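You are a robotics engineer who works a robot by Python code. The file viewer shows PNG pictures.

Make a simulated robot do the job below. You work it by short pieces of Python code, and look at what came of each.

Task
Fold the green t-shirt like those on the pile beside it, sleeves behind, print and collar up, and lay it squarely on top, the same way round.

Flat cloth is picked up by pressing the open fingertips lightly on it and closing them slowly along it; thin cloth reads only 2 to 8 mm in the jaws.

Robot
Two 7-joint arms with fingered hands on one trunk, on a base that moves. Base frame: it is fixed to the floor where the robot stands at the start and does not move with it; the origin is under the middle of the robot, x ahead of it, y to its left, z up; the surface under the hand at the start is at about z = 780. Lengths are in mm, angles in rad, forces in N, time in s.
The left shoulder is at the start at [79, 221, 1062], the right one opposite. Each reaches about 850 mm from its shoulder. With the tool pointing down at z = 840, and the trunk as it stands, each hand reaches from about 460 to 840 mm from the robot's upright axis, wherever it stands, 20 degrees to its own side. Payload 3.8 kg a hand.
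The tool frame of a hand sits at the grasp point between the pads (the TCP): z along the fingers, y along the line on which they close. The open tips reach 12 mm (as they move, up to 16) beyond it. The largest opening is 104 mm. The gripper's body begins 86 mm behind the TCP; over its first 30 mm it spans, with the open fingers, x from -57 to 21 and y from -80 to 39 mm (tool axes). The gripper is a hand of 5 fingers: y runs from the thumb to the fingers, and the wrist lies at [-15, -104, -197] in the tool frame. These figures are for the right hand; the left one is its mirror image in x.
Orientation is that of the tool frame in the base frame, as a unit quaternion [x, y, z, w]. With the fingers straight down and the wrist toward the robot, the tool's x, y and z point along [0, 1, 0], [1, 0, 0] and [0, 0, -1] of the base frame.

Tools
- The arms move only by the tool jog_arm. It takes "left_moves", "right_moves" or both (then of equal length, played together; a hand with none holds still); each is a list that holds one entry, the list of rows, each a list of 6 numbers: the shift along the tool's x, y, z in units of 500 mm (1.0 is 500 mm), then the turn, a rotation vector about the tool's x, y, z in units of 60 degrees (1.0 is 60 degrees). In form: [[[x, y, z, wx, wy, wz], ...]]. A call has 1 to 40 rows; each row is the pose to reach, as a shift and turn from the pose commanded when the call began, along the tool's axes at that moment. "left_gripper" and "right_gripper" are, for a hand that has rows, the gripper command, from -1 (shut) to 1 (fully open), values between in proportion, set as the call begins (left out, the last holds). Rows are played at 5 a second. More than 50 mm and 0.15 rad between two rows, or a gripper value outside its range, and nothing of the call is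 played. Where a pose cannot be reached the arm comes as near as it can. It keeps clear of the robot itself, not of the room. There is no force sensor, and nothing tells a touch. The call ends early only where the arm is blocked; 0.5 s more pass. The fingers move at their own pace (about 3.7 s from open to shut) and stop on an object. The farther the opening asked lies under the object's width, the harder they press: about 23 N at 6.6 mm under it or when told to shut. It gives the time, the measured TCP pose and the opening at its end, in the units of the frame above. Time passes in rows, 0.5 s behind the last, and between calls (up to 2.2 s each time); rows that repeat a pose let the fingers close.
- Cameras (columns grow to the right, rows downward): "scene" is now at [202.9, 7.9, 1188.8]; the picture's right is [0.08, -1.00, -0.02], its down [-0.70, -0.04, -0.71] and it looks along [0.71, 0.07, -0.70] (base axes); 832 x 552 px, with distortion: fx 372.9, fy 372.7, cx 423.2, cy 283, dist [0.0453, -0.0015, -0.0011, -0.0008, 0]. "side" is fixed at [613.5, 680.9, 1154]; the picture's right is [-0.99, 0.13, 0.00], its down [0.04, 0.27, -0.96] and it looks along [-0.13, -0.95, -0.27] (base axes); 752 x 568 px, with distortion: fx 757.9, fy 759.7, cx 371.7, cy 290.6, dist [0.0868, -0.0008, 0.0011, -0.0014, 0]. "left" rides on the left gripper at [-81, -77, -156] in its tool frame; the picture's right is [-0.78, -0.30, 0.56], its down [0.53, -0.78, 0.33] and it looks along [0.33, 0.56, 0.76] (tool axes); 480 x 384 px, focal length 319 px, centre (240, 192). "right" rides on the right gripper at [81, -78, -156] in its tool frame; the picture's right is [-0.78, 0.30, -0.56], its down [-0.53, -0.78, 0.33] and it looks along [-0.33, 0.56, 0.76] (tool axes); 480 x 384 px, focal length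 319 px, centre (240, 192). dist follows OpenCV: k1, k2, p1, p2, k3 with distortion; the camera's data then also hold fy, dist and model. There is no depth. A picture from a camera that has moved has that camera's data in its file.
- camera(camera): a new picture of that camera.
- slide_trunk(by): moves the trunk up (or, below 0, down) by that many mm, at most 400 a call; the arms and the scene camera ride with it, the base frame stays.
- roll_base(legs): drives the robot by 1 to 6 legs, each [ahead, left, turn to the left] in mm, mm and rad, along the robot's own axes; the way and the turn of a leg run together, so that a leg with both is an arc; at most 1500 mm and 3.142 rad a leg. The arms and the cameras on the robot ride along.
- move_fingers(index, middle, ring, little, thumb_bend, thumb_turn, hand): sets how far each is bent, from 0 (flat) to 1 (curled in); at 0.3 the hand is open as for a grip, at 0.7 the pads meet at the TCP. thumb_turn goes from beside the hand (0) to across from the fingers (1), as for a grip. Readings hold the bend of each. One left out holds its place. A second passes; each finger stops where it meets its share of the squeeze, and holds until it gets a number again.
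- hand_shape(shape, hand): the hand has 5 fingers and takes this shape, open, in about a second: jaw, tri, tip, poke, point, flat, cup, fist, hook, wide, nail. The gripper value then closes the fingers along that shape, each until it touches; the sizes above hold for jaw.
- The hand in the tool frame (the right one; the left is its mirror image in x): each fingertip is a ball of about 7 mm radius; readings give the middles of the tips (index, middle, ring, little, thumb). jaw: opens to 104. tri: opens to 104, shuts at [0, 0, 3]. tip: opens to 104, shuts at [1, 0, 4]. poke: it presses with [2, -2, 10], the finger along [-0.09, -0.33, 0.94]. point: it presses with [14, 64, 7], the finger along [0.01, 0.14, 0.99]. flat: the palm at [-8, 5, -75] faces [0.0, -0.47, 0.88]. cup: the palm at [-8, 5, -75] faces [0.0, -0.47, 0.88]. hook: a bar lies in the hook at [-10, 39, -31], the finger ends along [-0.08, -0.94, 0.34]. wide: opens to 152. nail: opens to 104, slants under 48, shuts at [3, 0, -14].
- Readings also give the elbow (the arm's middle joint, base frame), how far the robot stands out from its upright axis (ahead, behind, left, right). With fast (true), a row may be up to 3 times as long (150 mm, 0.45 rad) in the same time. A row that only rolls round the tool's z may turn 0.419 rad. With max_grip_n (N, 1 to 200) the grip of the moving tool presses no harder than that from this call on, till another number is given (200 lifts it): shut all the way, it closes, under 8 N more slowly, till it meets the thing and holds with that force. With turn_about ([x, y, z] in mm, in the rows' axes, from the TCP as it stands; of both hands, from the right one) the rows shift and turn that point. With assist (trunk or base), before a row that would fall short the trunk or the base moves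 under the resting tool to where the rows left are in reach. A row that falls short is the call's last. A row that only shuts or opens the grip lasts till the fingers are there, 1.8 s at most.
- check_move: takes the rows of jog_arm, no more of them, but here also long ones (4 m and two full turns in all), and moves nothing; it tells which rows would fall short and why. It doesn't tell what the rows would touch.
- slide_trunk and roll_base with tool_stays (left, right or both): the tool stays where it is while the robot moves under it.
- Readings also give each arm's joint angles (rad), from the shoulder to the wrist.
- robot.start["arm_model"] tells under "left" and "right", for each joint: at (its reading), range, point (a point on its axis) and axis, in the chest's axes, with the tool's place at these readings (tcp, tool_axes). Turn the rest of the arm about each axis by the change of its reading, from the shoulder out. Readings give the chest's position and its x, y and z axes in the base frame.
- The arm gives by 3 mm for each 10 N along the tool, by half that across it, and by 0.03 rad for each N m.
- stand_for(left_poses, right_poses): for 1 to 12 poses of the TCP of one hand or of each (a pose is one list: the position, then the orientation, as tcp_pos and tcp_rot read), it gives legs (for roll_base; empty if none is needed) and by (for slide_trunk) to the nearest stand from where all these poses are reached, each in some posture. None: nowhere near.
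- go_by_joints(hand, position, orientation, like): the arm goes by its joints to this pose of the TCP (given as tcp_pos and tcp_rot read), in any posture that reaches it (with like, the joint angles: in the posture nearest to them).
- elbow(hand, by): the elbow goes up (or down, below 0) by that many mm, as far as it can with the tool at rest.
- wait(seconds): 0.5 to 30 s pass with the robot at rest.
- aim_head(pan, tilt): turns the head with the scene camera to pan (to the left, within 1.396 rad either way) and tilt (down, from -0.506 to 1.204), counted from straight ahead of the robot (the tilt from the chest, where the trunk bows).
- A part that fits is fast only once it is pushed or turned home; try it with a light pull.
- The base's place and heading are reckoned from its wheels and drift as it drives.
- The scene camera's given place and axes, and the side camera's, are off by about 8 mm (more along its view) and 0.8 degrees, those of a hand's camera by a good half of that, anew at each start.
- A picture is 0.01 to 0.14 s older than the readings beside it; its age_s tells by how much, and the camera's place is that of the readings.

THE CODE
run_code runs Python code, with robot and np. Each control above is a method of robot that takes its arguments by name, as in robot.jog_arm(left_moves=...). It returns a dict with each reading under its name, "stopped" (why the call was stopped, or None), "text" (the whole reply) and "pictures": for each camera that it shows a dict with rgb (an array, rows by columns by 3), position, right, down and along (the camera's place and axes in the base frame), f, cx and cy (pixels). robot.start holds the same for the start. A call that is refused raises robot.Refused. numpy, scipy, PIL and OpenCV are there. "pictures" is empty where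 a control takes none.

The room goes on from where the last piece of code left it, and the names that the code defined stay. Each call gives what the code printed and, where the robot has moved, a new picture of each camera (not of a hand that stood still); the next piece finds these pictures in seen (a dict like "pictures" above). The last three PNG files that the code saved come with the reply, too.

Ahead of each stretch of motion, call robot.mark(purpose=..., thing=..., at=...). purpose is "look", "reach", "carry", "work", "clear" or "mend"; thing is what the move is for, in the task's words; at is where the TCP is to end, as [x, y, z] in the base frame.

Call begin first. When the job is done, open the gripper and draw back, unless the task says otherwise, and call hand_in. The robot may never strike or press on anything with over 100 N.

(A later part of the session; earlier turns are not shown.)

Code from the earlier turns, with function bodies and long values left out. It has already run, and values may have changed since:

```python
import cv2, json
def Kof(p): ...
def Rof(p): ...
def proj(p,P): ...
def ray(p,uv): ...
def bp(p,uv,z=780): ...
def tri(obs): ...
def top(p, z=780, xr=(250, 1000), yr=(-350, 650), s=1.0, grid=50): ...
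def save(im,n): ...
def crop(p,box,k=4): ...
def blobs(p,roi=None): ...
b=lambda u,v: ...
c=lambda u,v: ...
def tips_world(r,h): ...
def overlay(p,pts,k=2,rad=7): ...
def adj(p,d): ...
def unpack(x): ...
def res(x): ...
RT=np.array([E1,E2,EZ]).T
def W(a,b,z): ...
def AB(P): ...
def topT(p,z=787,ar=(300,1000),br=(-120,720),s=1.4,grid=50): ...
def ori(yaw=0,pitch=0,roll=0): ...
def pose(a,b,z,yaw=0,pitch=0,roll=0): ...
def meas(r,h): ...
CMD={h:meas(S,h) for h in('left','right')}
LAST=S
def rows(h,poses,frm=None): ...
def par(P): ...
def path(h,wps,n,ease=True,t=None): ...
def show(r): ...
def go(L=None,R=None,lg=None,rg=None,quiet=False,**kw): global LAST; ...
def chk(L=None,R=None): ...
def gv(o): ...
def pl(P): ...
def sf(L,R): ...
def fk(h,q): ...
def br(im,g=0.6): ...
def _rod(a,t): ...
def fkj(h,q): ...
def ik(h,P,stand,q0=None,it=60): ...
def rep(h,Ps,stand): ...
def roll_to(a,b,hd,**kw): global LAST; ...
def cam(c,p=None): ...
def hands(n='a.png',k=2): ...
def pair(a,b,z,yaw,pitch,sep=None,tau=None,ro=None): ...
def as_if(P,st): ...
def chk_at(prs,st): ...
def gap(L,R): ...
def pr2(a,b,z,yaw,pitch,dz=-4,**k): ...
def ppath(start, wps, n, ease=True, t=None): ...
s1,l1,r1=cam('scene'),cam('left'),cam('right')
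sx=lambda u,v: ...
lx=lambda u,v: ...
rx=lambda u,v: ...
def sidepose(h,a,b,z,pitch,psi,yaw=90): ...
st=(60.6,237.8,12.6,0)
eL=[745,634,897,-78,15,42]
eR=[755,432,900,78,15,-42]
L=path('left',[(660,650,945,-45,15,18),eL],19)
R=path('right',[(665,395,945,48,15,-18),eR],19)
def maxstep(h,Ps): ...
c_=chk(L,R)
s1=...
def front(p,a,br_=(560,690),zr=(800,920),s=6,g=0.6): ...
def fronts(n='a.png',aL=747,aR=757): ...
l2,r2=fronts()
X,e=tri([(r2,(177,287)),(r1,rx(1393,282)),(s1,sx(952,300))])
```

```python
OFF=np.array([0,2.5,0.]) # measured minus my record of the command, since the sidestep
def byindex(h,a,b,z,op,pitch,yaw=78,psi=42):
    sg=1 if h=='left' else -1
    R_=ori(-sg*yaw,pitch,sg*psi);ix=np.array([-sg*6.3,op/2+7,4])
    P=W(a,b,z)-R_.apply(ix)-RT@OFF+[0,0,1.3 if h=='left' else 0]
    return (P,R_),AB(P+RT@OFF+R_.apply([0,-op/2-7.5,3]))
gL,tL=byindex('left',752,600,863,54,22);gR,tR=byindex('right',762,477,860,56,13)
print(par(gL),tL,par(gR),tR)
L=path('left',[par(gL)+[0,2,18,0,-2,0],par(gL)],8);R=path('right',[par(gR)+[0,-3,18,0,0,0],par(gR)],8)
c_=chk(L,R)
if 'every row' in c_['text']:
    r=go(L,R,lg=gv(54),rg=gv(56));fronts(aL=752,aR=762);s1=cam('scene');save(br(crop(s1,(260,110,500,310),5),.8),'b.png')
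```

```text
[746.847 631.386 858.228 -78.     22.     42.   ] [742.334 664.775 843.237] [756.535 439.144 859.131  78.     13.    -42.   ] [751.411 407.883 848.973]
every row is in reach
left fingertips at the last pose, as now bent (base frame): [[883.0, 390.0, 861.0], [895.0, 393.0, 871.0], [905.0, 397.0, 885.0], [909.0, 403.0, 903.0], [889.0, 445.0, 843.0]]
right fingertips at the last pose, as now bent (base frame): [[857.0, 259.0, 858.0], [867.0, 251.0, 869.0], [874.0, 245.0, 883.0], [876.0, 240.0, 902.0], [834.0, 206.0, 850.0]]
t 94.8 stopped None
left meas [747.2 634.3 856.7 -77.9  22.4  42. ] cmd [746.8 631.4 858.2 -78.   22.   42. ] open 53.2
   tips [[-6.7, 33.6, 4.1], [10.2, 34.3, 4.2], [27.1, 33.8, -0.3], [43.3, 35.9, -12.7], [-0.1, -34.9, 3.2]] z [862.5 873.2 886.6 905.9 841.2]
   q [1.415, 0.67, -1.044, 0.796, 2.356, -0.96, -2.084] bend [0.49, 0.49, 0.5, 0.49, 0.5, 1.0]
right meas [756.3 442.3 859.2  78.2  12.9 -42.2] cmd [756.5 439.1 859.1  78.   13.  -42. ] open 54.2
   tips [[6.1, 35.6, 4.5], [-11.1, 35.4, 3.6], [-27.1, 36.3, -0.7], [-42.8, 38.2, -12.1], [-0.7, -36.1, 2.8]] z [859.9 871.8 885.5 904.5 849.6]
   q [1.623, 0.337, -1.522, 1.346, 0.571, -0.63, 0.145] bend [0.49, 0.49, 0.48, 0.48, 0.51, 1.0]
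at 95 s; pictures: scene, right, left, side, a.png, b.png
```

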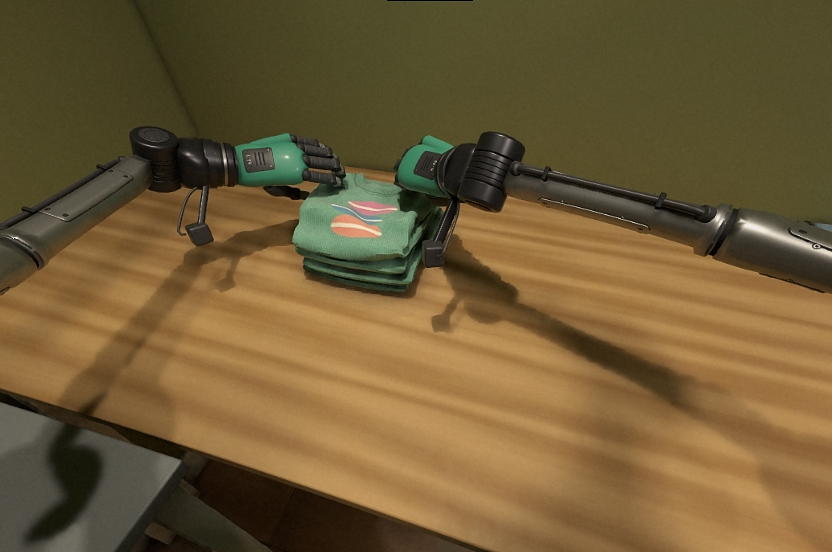

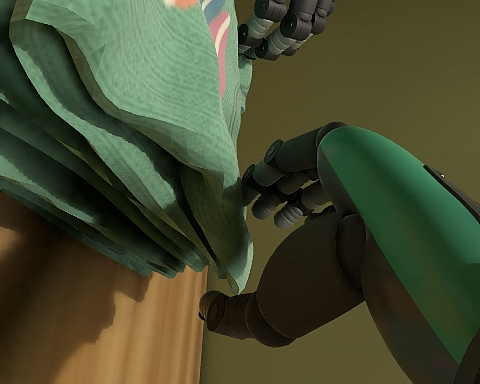

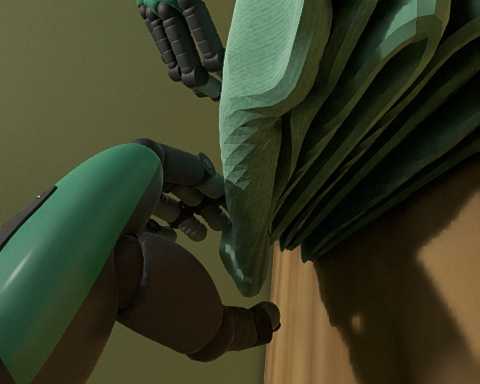

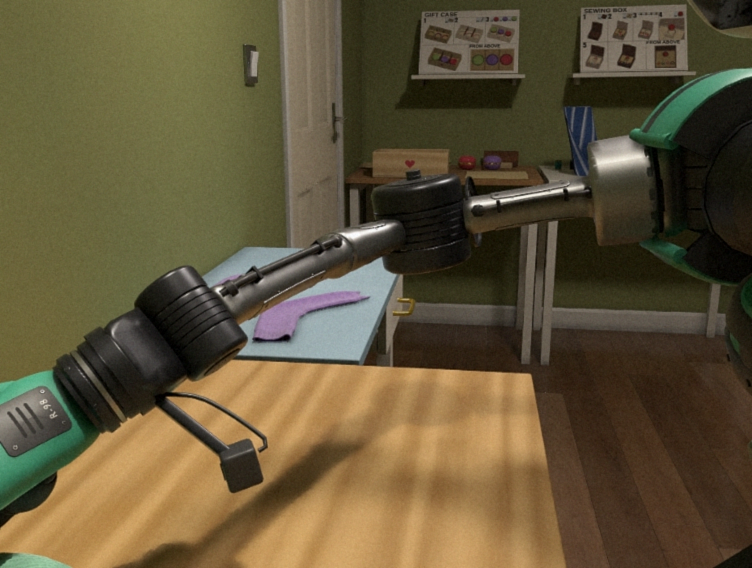

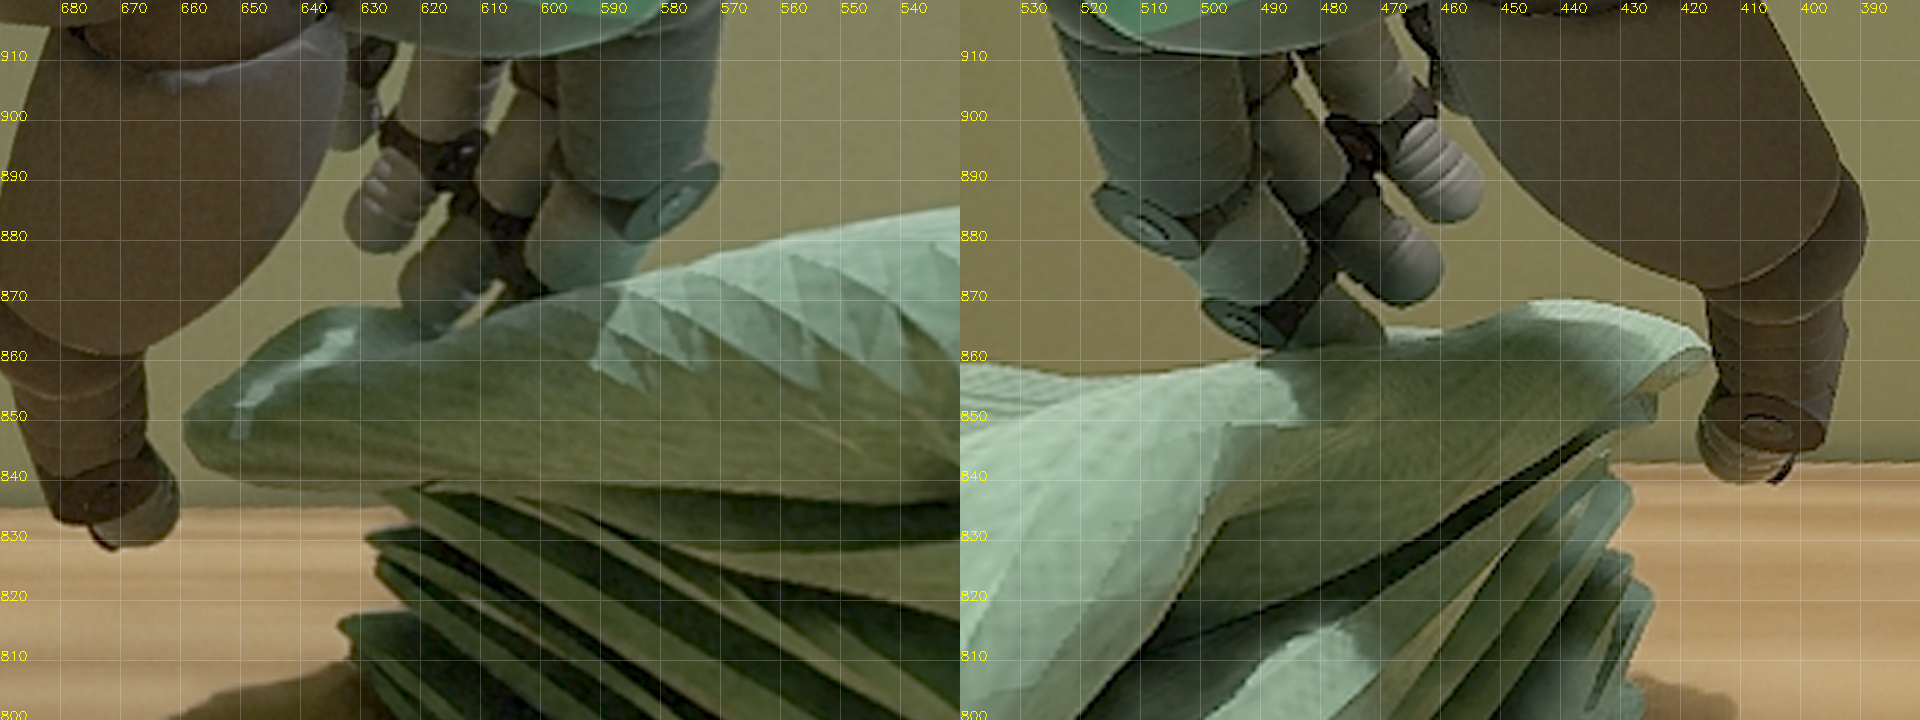

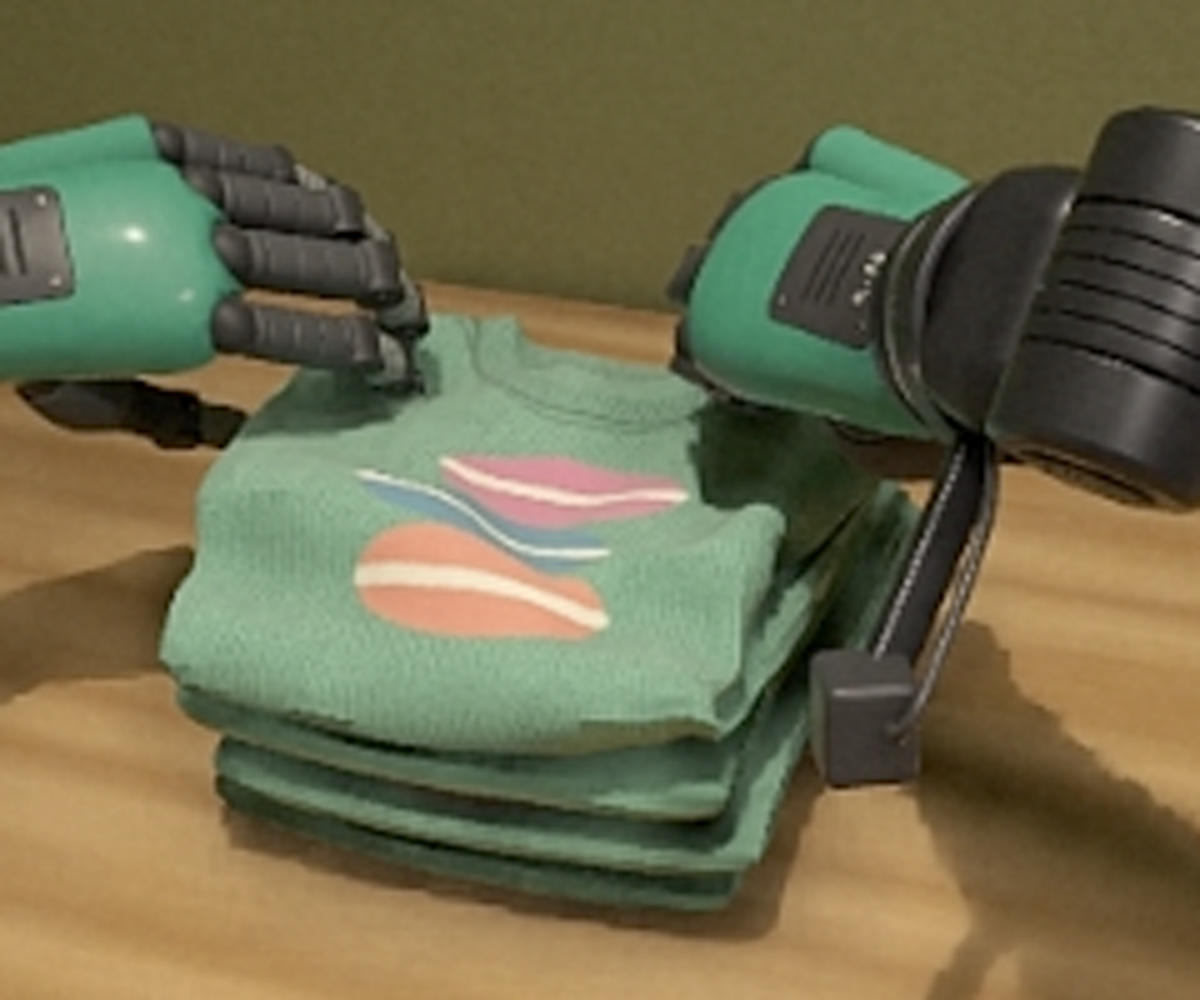

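```python
n=12
opL=np.clip(54-5.6*np.arange(1,n+1),-4,None);opR=np.clip(55-5.6*np.arange(1,n+1),-4,None)
pR_=np.interp(np.arange(n),[0,2,6,11],[10,6,8,16]);pL_=np.interp(np.arange(n),[0,3,11],[21,19,22])
zz=np.interp(np.arange(n),[0,6,11],[0,0,3])
L=[byindex('left',752,600,863+z,o,p)[0] for o,p,z in zip(opL,pL_,zz)];R=[byindex('right',762,477,860+z,o,p)[0] for o,p,z in zip(opR,pR_,zz)]
print([byindex('left',752,600,863+z,o,p)[1].round()[1:] for o,p,z in zip(opL,pL_,zz)]);print([byindex('right',762,477,860+z,o,p)[1].round()[1:] for o,p,z in zip(opR,pR_,zz)])
c_=chk(L,R)
if 'every row' in c_['text']:
    r=go(L,R,lg=-1,rg=-1);fronts(aL=752,aR=762);s1=cam('scene');save(br(crop(s1,(260,110,500,310),5),.8),'b.png')
```

```text
[array([660., 846.]), array([655., 849.]), array([650., 852.]), array([645., 854.]), array([640., 856.]), array([635., 857.]), array([629., 859.]), array([624., 861.]), array([619., 864.]), array([614., 866.]), array([612., 867.]), array([612., 868.])]
[array([414., 854.]), array([419., 857.]), array([424., 859.]), array([430., 860.]), array([435., 860.]), array([441., 860.]), array([446., 861.]), array([452., 861.]), array([457., 862.]), array([462., 864.]), array([465., 865.]), array([465., 865.])]
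every row is in reach
left fingertips at the last pose, as now bent (base frame): [[881.0, 358.0, 877.0], [894.0, 362.0, 887.0], [903.0, 366.0, 900.0], [907.0, 372.0, 919.0], [888.0, 424.0, 855.0]]
right fingertips at the last pose, as now bent (base frame): [[873.0, 289.0, 871.0], [883.0, 281.0, 882.0], [890.0, 274.0, 895.0], [891.0, 270.0, 915.0], [845.0, 226.0, 856.0]]
t 98.2 stopped None
left meas [752.3 608.  871.3 -77.8  22.2  41.9] cmd [752.4 605.1 872.1 -78.   22.   42. ] open 0.0
   tips [[-6.6, 6.8, 4.4], [12.4, 3.7, 6.0], [26.7, -0.1, 1.3], [43.3, 2.0, -11.6], [-0.5, -11.3, 3.8]] z [866.7 876.2 886.9 906.8 864.1]
   q [1.443, 0.688, -1.098, 0.901, 2.347, -0.883, -2.0] bend [0.67, 0.7, 0.72, 0.72, 0.7, 1.0]
right meas [762.  470.5 868.2  78.1  15.7 -42.3] cmd [762.6 467.4 868.5  78.   16.  -42. ] open 0.0
   tips [[6.3, 5.7, 4.8], [-12.6, 5.7, 5.0], [-27.4, -0.4, 0.8], [-43.6, 3.1, -12.3], [-0.3, -10.6, 4.0]] z [862.2 874.3 885.3 906.  862.7]
   q [1.614, 0.251, -1.494, 1.248, 0.536, -0.599, 0.166] bend [0.67, 0.7, 0.72, 0.72, 0.7, 1.0]
at 98 s; pictures: scene, right, left, side, a.png, b.png
```

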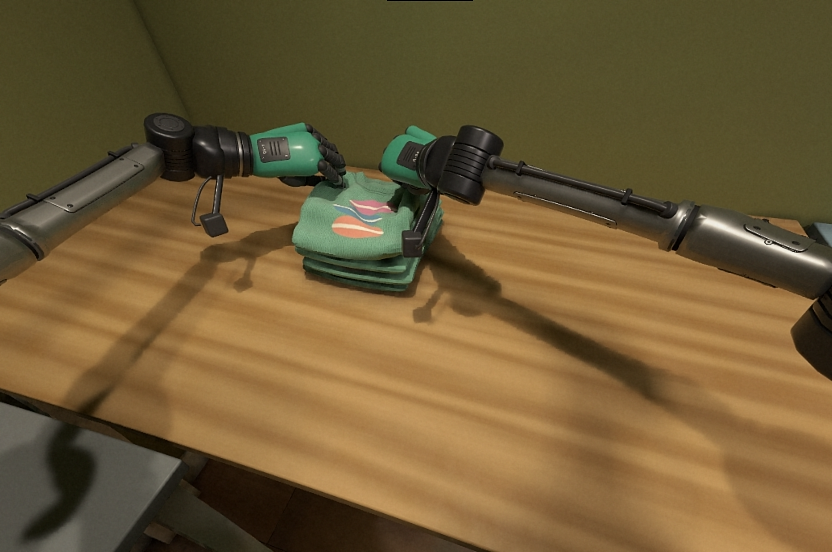

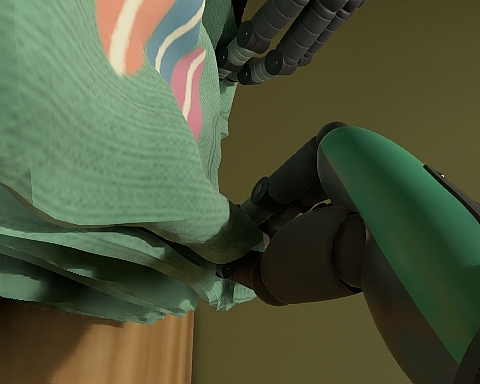

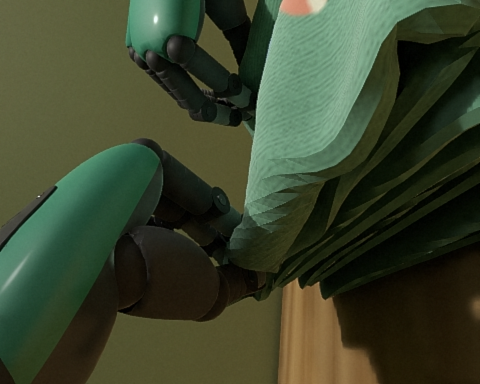

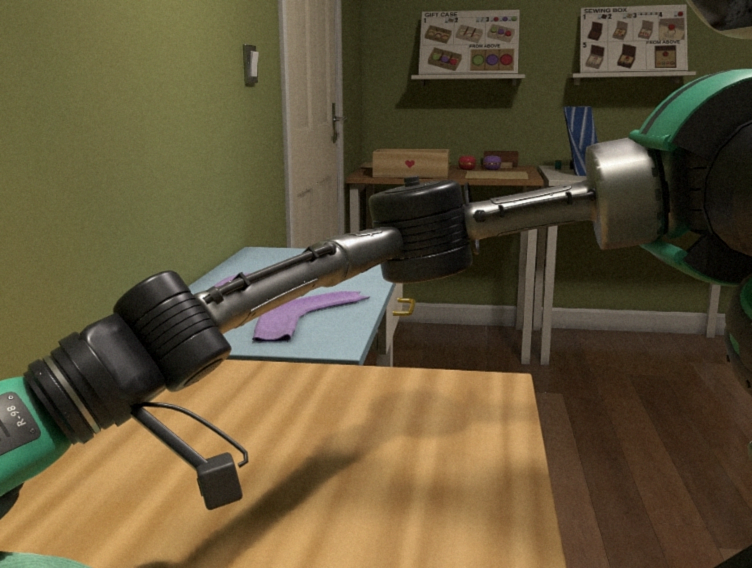

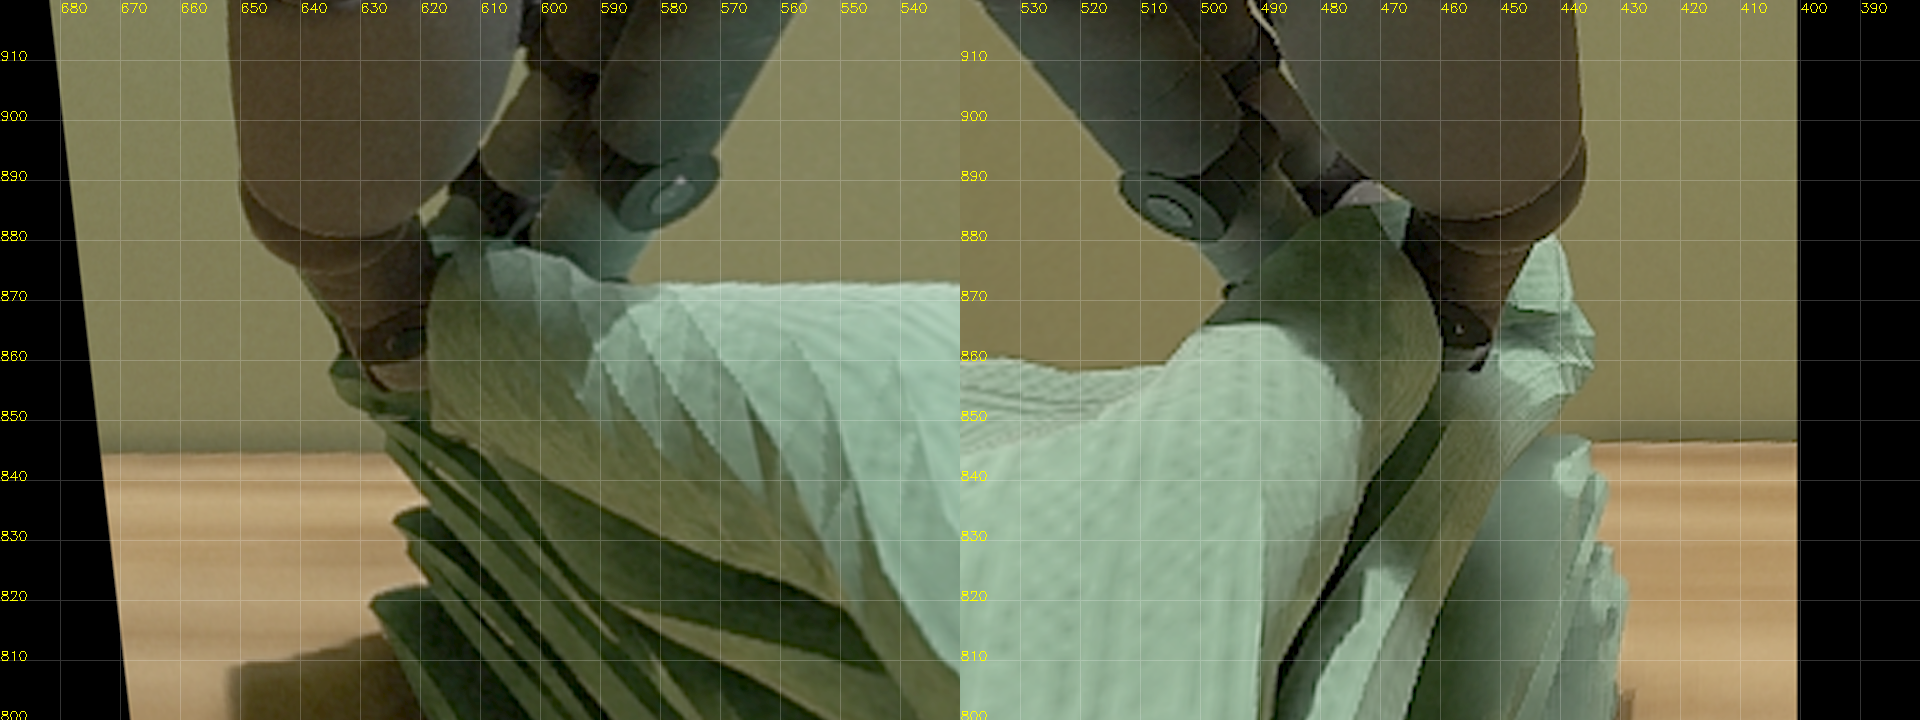

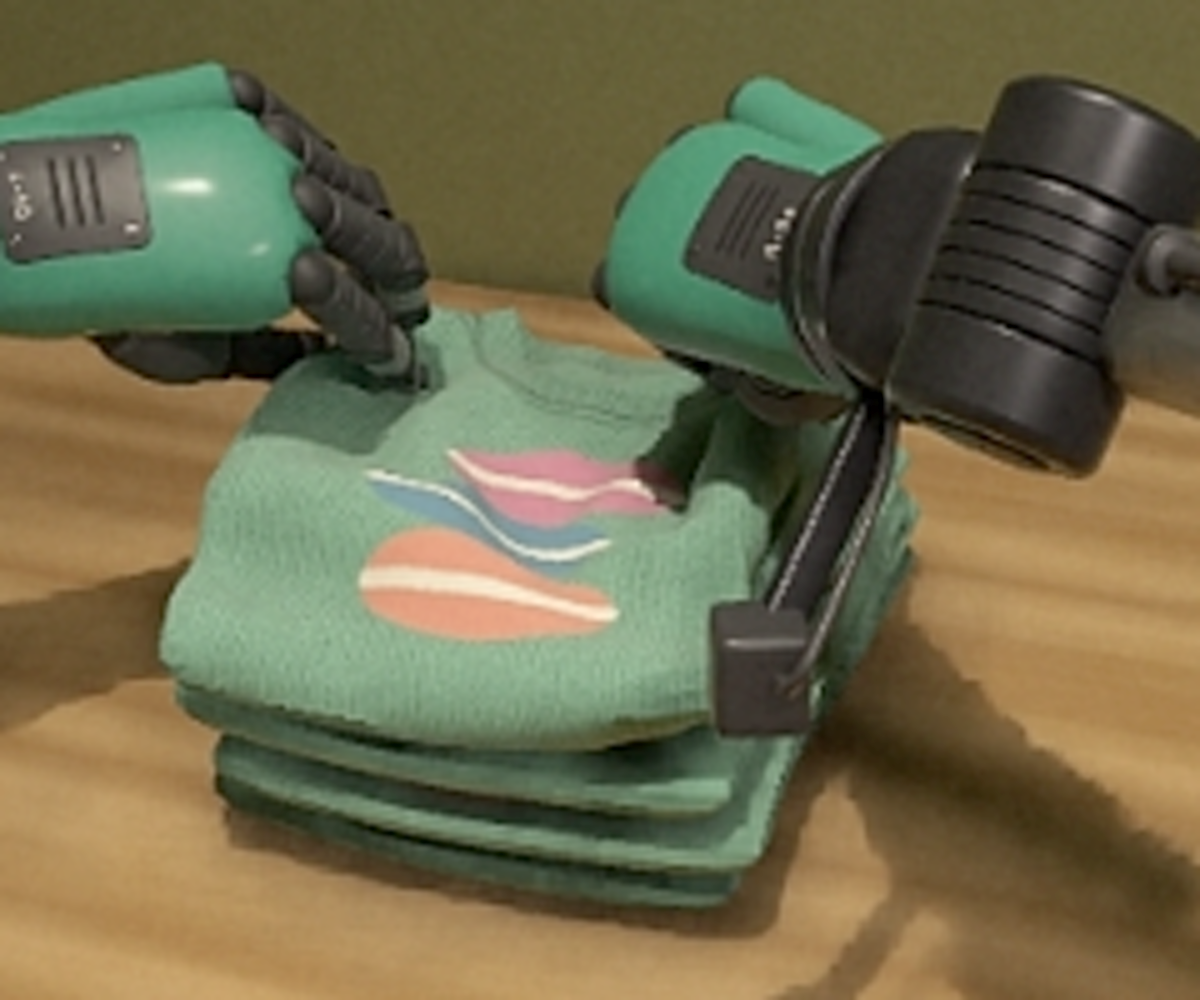

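```python
L=path('left',[(754,585,879,-78,32,42),(756,569,878,-78,40,42),(760,580,874,-78,42,41),(763,590,871,-78,42,40)],20,t=[0,.25,.55,.8,1])
R=path('right',[(763,472,876,78,30,-42),(764,478,876,78,40,-42),(766,468,872,78,42,-41),(767,459,868,78,42,-40)],20,t=[0,.25,.55,.8,1])
for h,P,v in(('left',L[-1],[-81,-77,-156]),('right',R[-1],[81,-78,-156])): print(AB(P[0]+P[1].apply(v)),AB(P[0]+P[1].apply([0,-104,-197])))
print(gap(L,R).min(),maxstep('left',L),maxstep('right',R));c_=chk(L,R)
if 'every row' in c_['text'] and gap(L,R).min()>5:
    r=go(L,R);fronts(aL=760,aR=765);s1=cam('scene');save(br(crop(s1,(260,110,500,310),5),.8),'b.png')
```

```text
[582.944 656.361 869.593] [602.074 738.043 913.559]
[586.789 391.912 865.923] [606.074 310.957 910.559]
6.0 (np.float64(4.6), 0.036) (np.float64(3.5), 0.047)
every row is in reach
left fingertips at the last pose, as now bent (base frame): [[888.0, 365.0, 867.0], [904.0, 373.0, 874.0], [913.0, 385.0, 882.0], [917.0, 397.0, 898.0], [894.0, 381.0, 860.0]]
right fingertips at the last pose, as now bent (base frame): [[864.0, 257.0, 866.0], [872.0, 244.0, 874.0], [874.0, 228.0, 880.0], [872.0, 216.0, 896.0], [860.0, 240.0, 858.0]]
t 102.5 stopped None
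left meas [763.5 592.  870.5 -77.8  42.2  40. ] cmd [763. 590. 871. -78.  42.  40.] open 0.0
   tips [[-7.9, 6.8, 4.7], [12.4, 3.7, 6.0], [26.7, -0.1, 1.3], [43.3, 2.0, -11.6], [1.1, -10.0, 4.6]] z [868.6 875.5 882.4 899.  861.7]
   q [1.335, 0.494, -0.785, 0.6, 2.452, -1.073, -2.117] bend [0.67, 0.7, 0.72, 0.72, 0.7, 1.0]
right meas [767.5 462.1 866.8  78.3  42.1 -40.3] cmd [767. 459. 868.  78.  42. -40.] open 0.0
   tips [[6.3, 5.7, 4.8], [-12.5, 7.0, 5.5], [-27.3, -0.1, 0.7], [-43.6, 3.1, -12.3], [-1.3, -10.0, 3.8]] z [864.9 874.4 879.4 896.8 858.6]
   q [1.187, 0.302, -1.075, 1.311, -0.133, -0.26, 0.55] bend [0.66, 0.69, 0.72, 0.72, 0.7, 1.0]
at 103 s; pictures: scene, right, left, side, a.png, b.png
```

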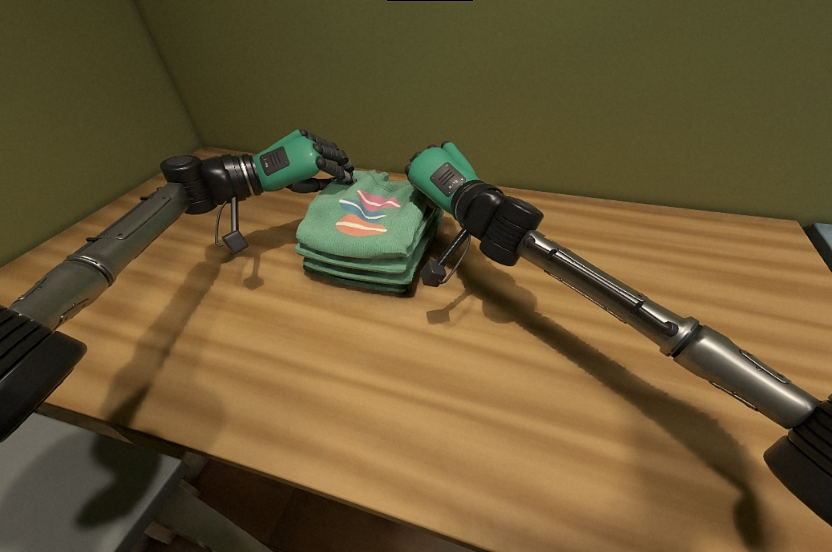

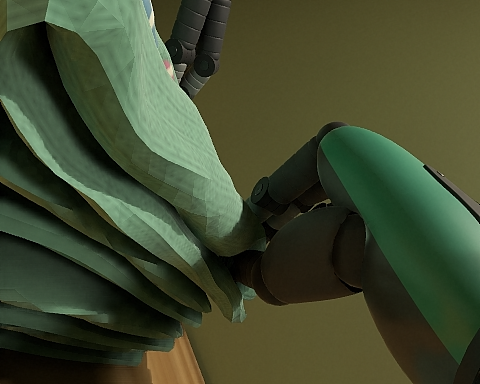

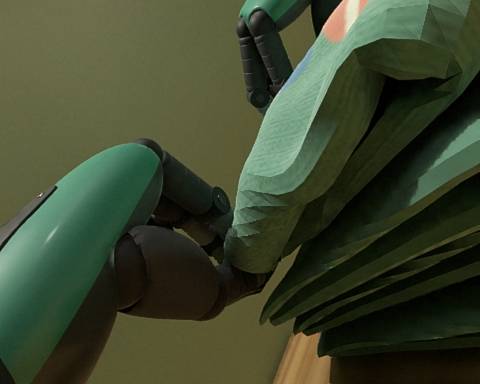

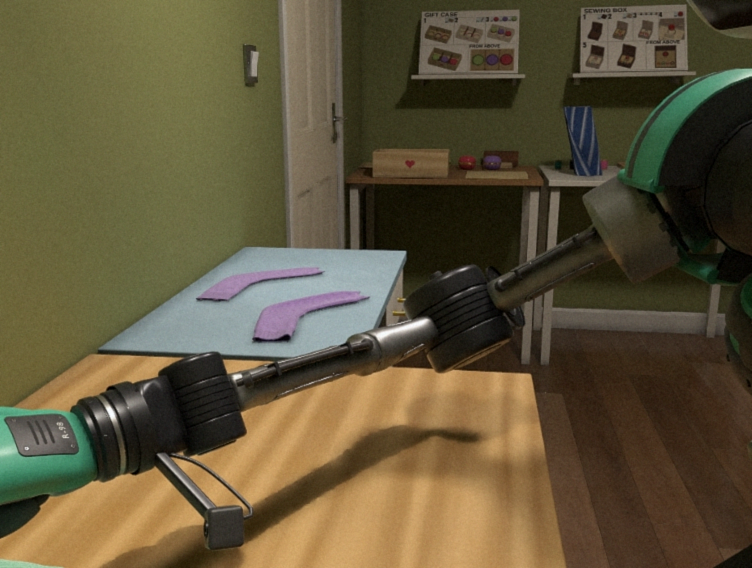

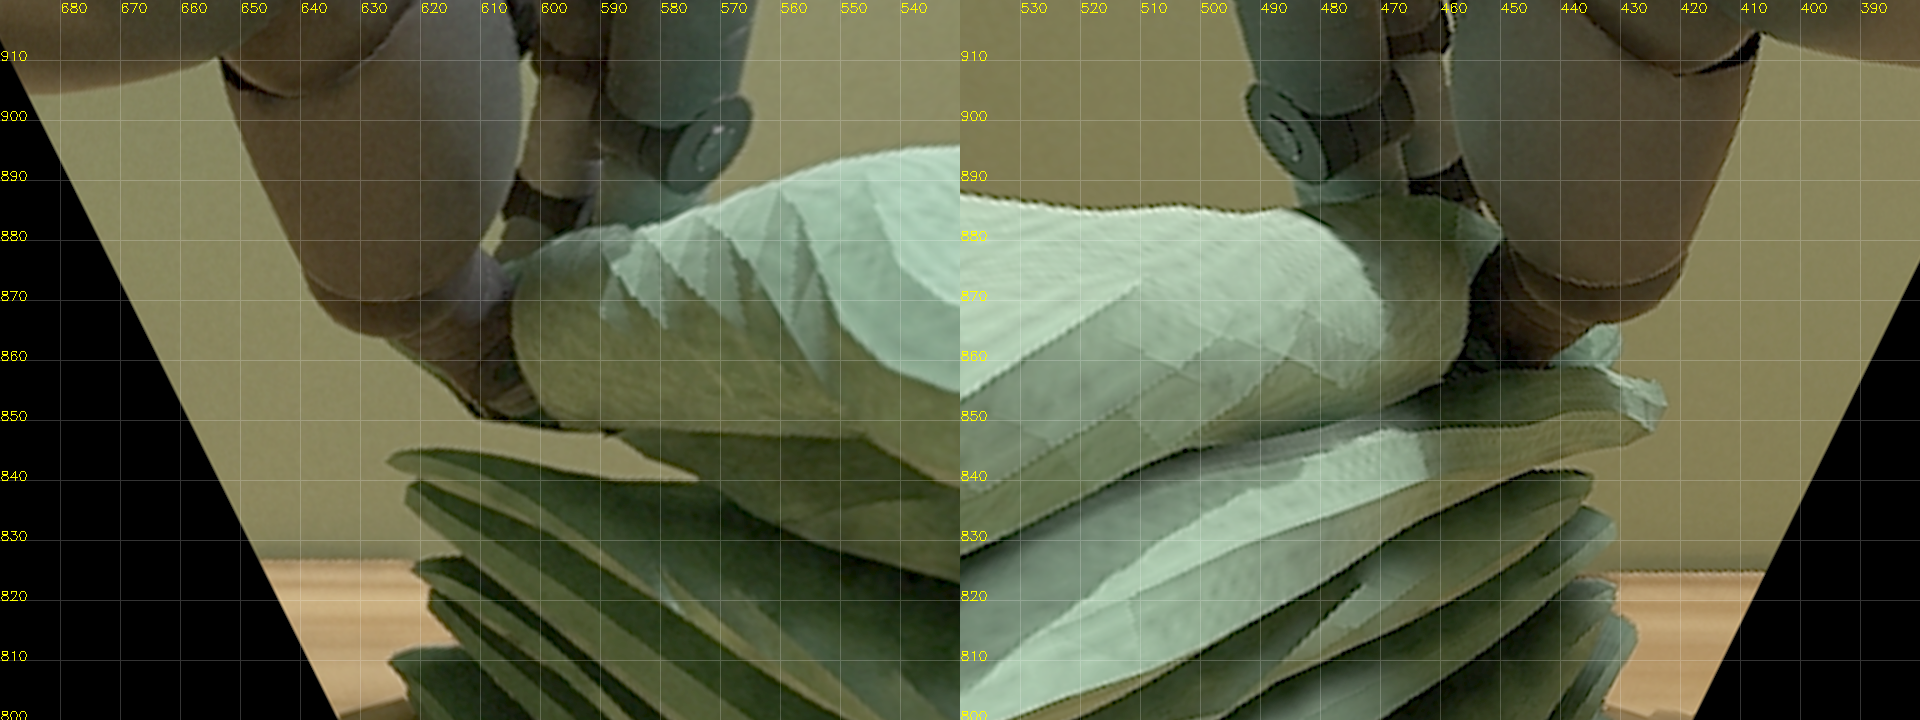

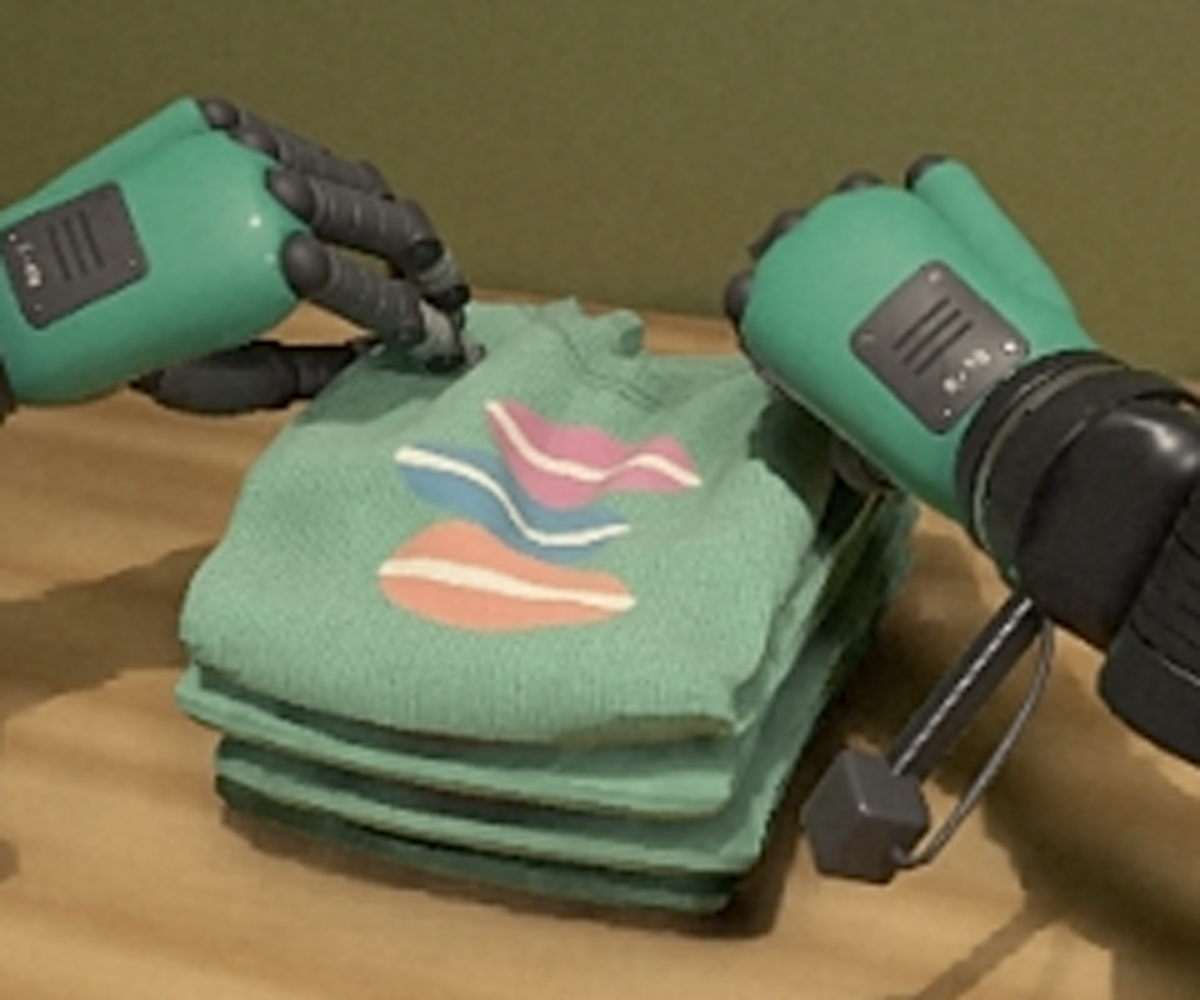

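```python
print('elbows',AB(LAST['left_elbow']),AB(LAST['right_elbow']))
tt=[0,.16,.36,.56,.78,1]
L=path('left',[(763,594,875,-78,40,40),(762,599,883,-78,36,40),(757,612,894,-76,32,38),(725,645,918,-64,26,28),(660,665,950,-45,20,16)],19,ease=False,t=tt)
R=path('right',[(767,455,872,78,39,-40),(766,450,881,78,34,-40),(761,437,893,76,29,-38),(728,400,918,64,22,-28),(660,370,950,45,16,-16)],19,ease=False,t=tt)
print(maxstep('left',L),maxstep('right',R));c_=chk(L,R)
if 'every row' in c_['text']:
    robot.mark(purpose='clear',thing='folded green t-shirt on the pile',at=list(map(float,L[-1][0])))
    r=go(L,R,lg=gv(50),rg=gv(50));hands();s1=cam('scene');save(br(crop(s1,(260,130,480,320),5),.8),'b.png');print(AB(r['left_elbow']),AB(r['right_elbow']))
    l1,r1=cam('left'),cam('right');save(np.hstack([topT(c_,865,(560,860),(390,670),2.25,20) for c_ in(s1,l1,r1)]),'c.png')
```

```text
elbows [301.61  643.178 959.9  ] [431.554  31.881 907.   ]
(np.float64(20.9), 0.091) (np.float64(22.4), 0.094)
every row is in reach
left fingertips at the last pose, as now bent (base frame): [[810.0, 463.0, 944.0], [824.0, 477.0, 947.0], [832.0, 489.0, 954.0], [841.0, 499.0, 971.0], [808.0, 482.0, 941.0]]
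right fingertips at the last pose, as now bent (base frame): [[738.0, 197.0, 945.0], [747.0, 182.0, 950.0], [746.0, 165.0, 956.0], [749.0, 155.0, 973.0], [727.0, 184.0, 943.0]]
t 107.3 stopped None
left meas [660.5 667.4 948.  -44.7  20.2  15.6] cmd [660. 665. 950. -45.  20.  16.] open 50.6
   tips [[-5.9, 32.5, 4.6], [10.8, 32.4, 4.5], [27.5, 33.1, 0.2], [43.3, 34.4, -12.2], [-0.7, -33.5, 2.1]] z [953.6 957.8 966.2 981.8 934.3]
   q [1.587, 1.075, -1.164, 1.389, 1.969, -0.85, -0.932] bend [0.5, 0.51, 0.51, 0.51, 0.5, 1.0]
right meas [660.1 373.2 948.9  45.2  16.  -16.2] cmd [660. 370. 950.  45.  16. -16.] open 50.2
   tips [[5.7, 31.2, 3.6], [-11.2, 32.3, 4.3], [-27.3, 33.5, 0.2], [-43.0, 34.3, -11.9], [-0.5, -32.7, 3.6]] z [952.7 956.9 965.3 980.9 936.7]
   q [1.749, 0.553, -1.381, 1.836, 0.738, -1.21, 0.74] bend [0.51, 0.51, 0.51, 0.51, 0.5, 1.0]
[ 191.808  745.03  1039.   ] [ 469.205  -27.498 1053.   ]
at 107 s; pictures: scene, right, left, side, a.png, b.png, c.png
```

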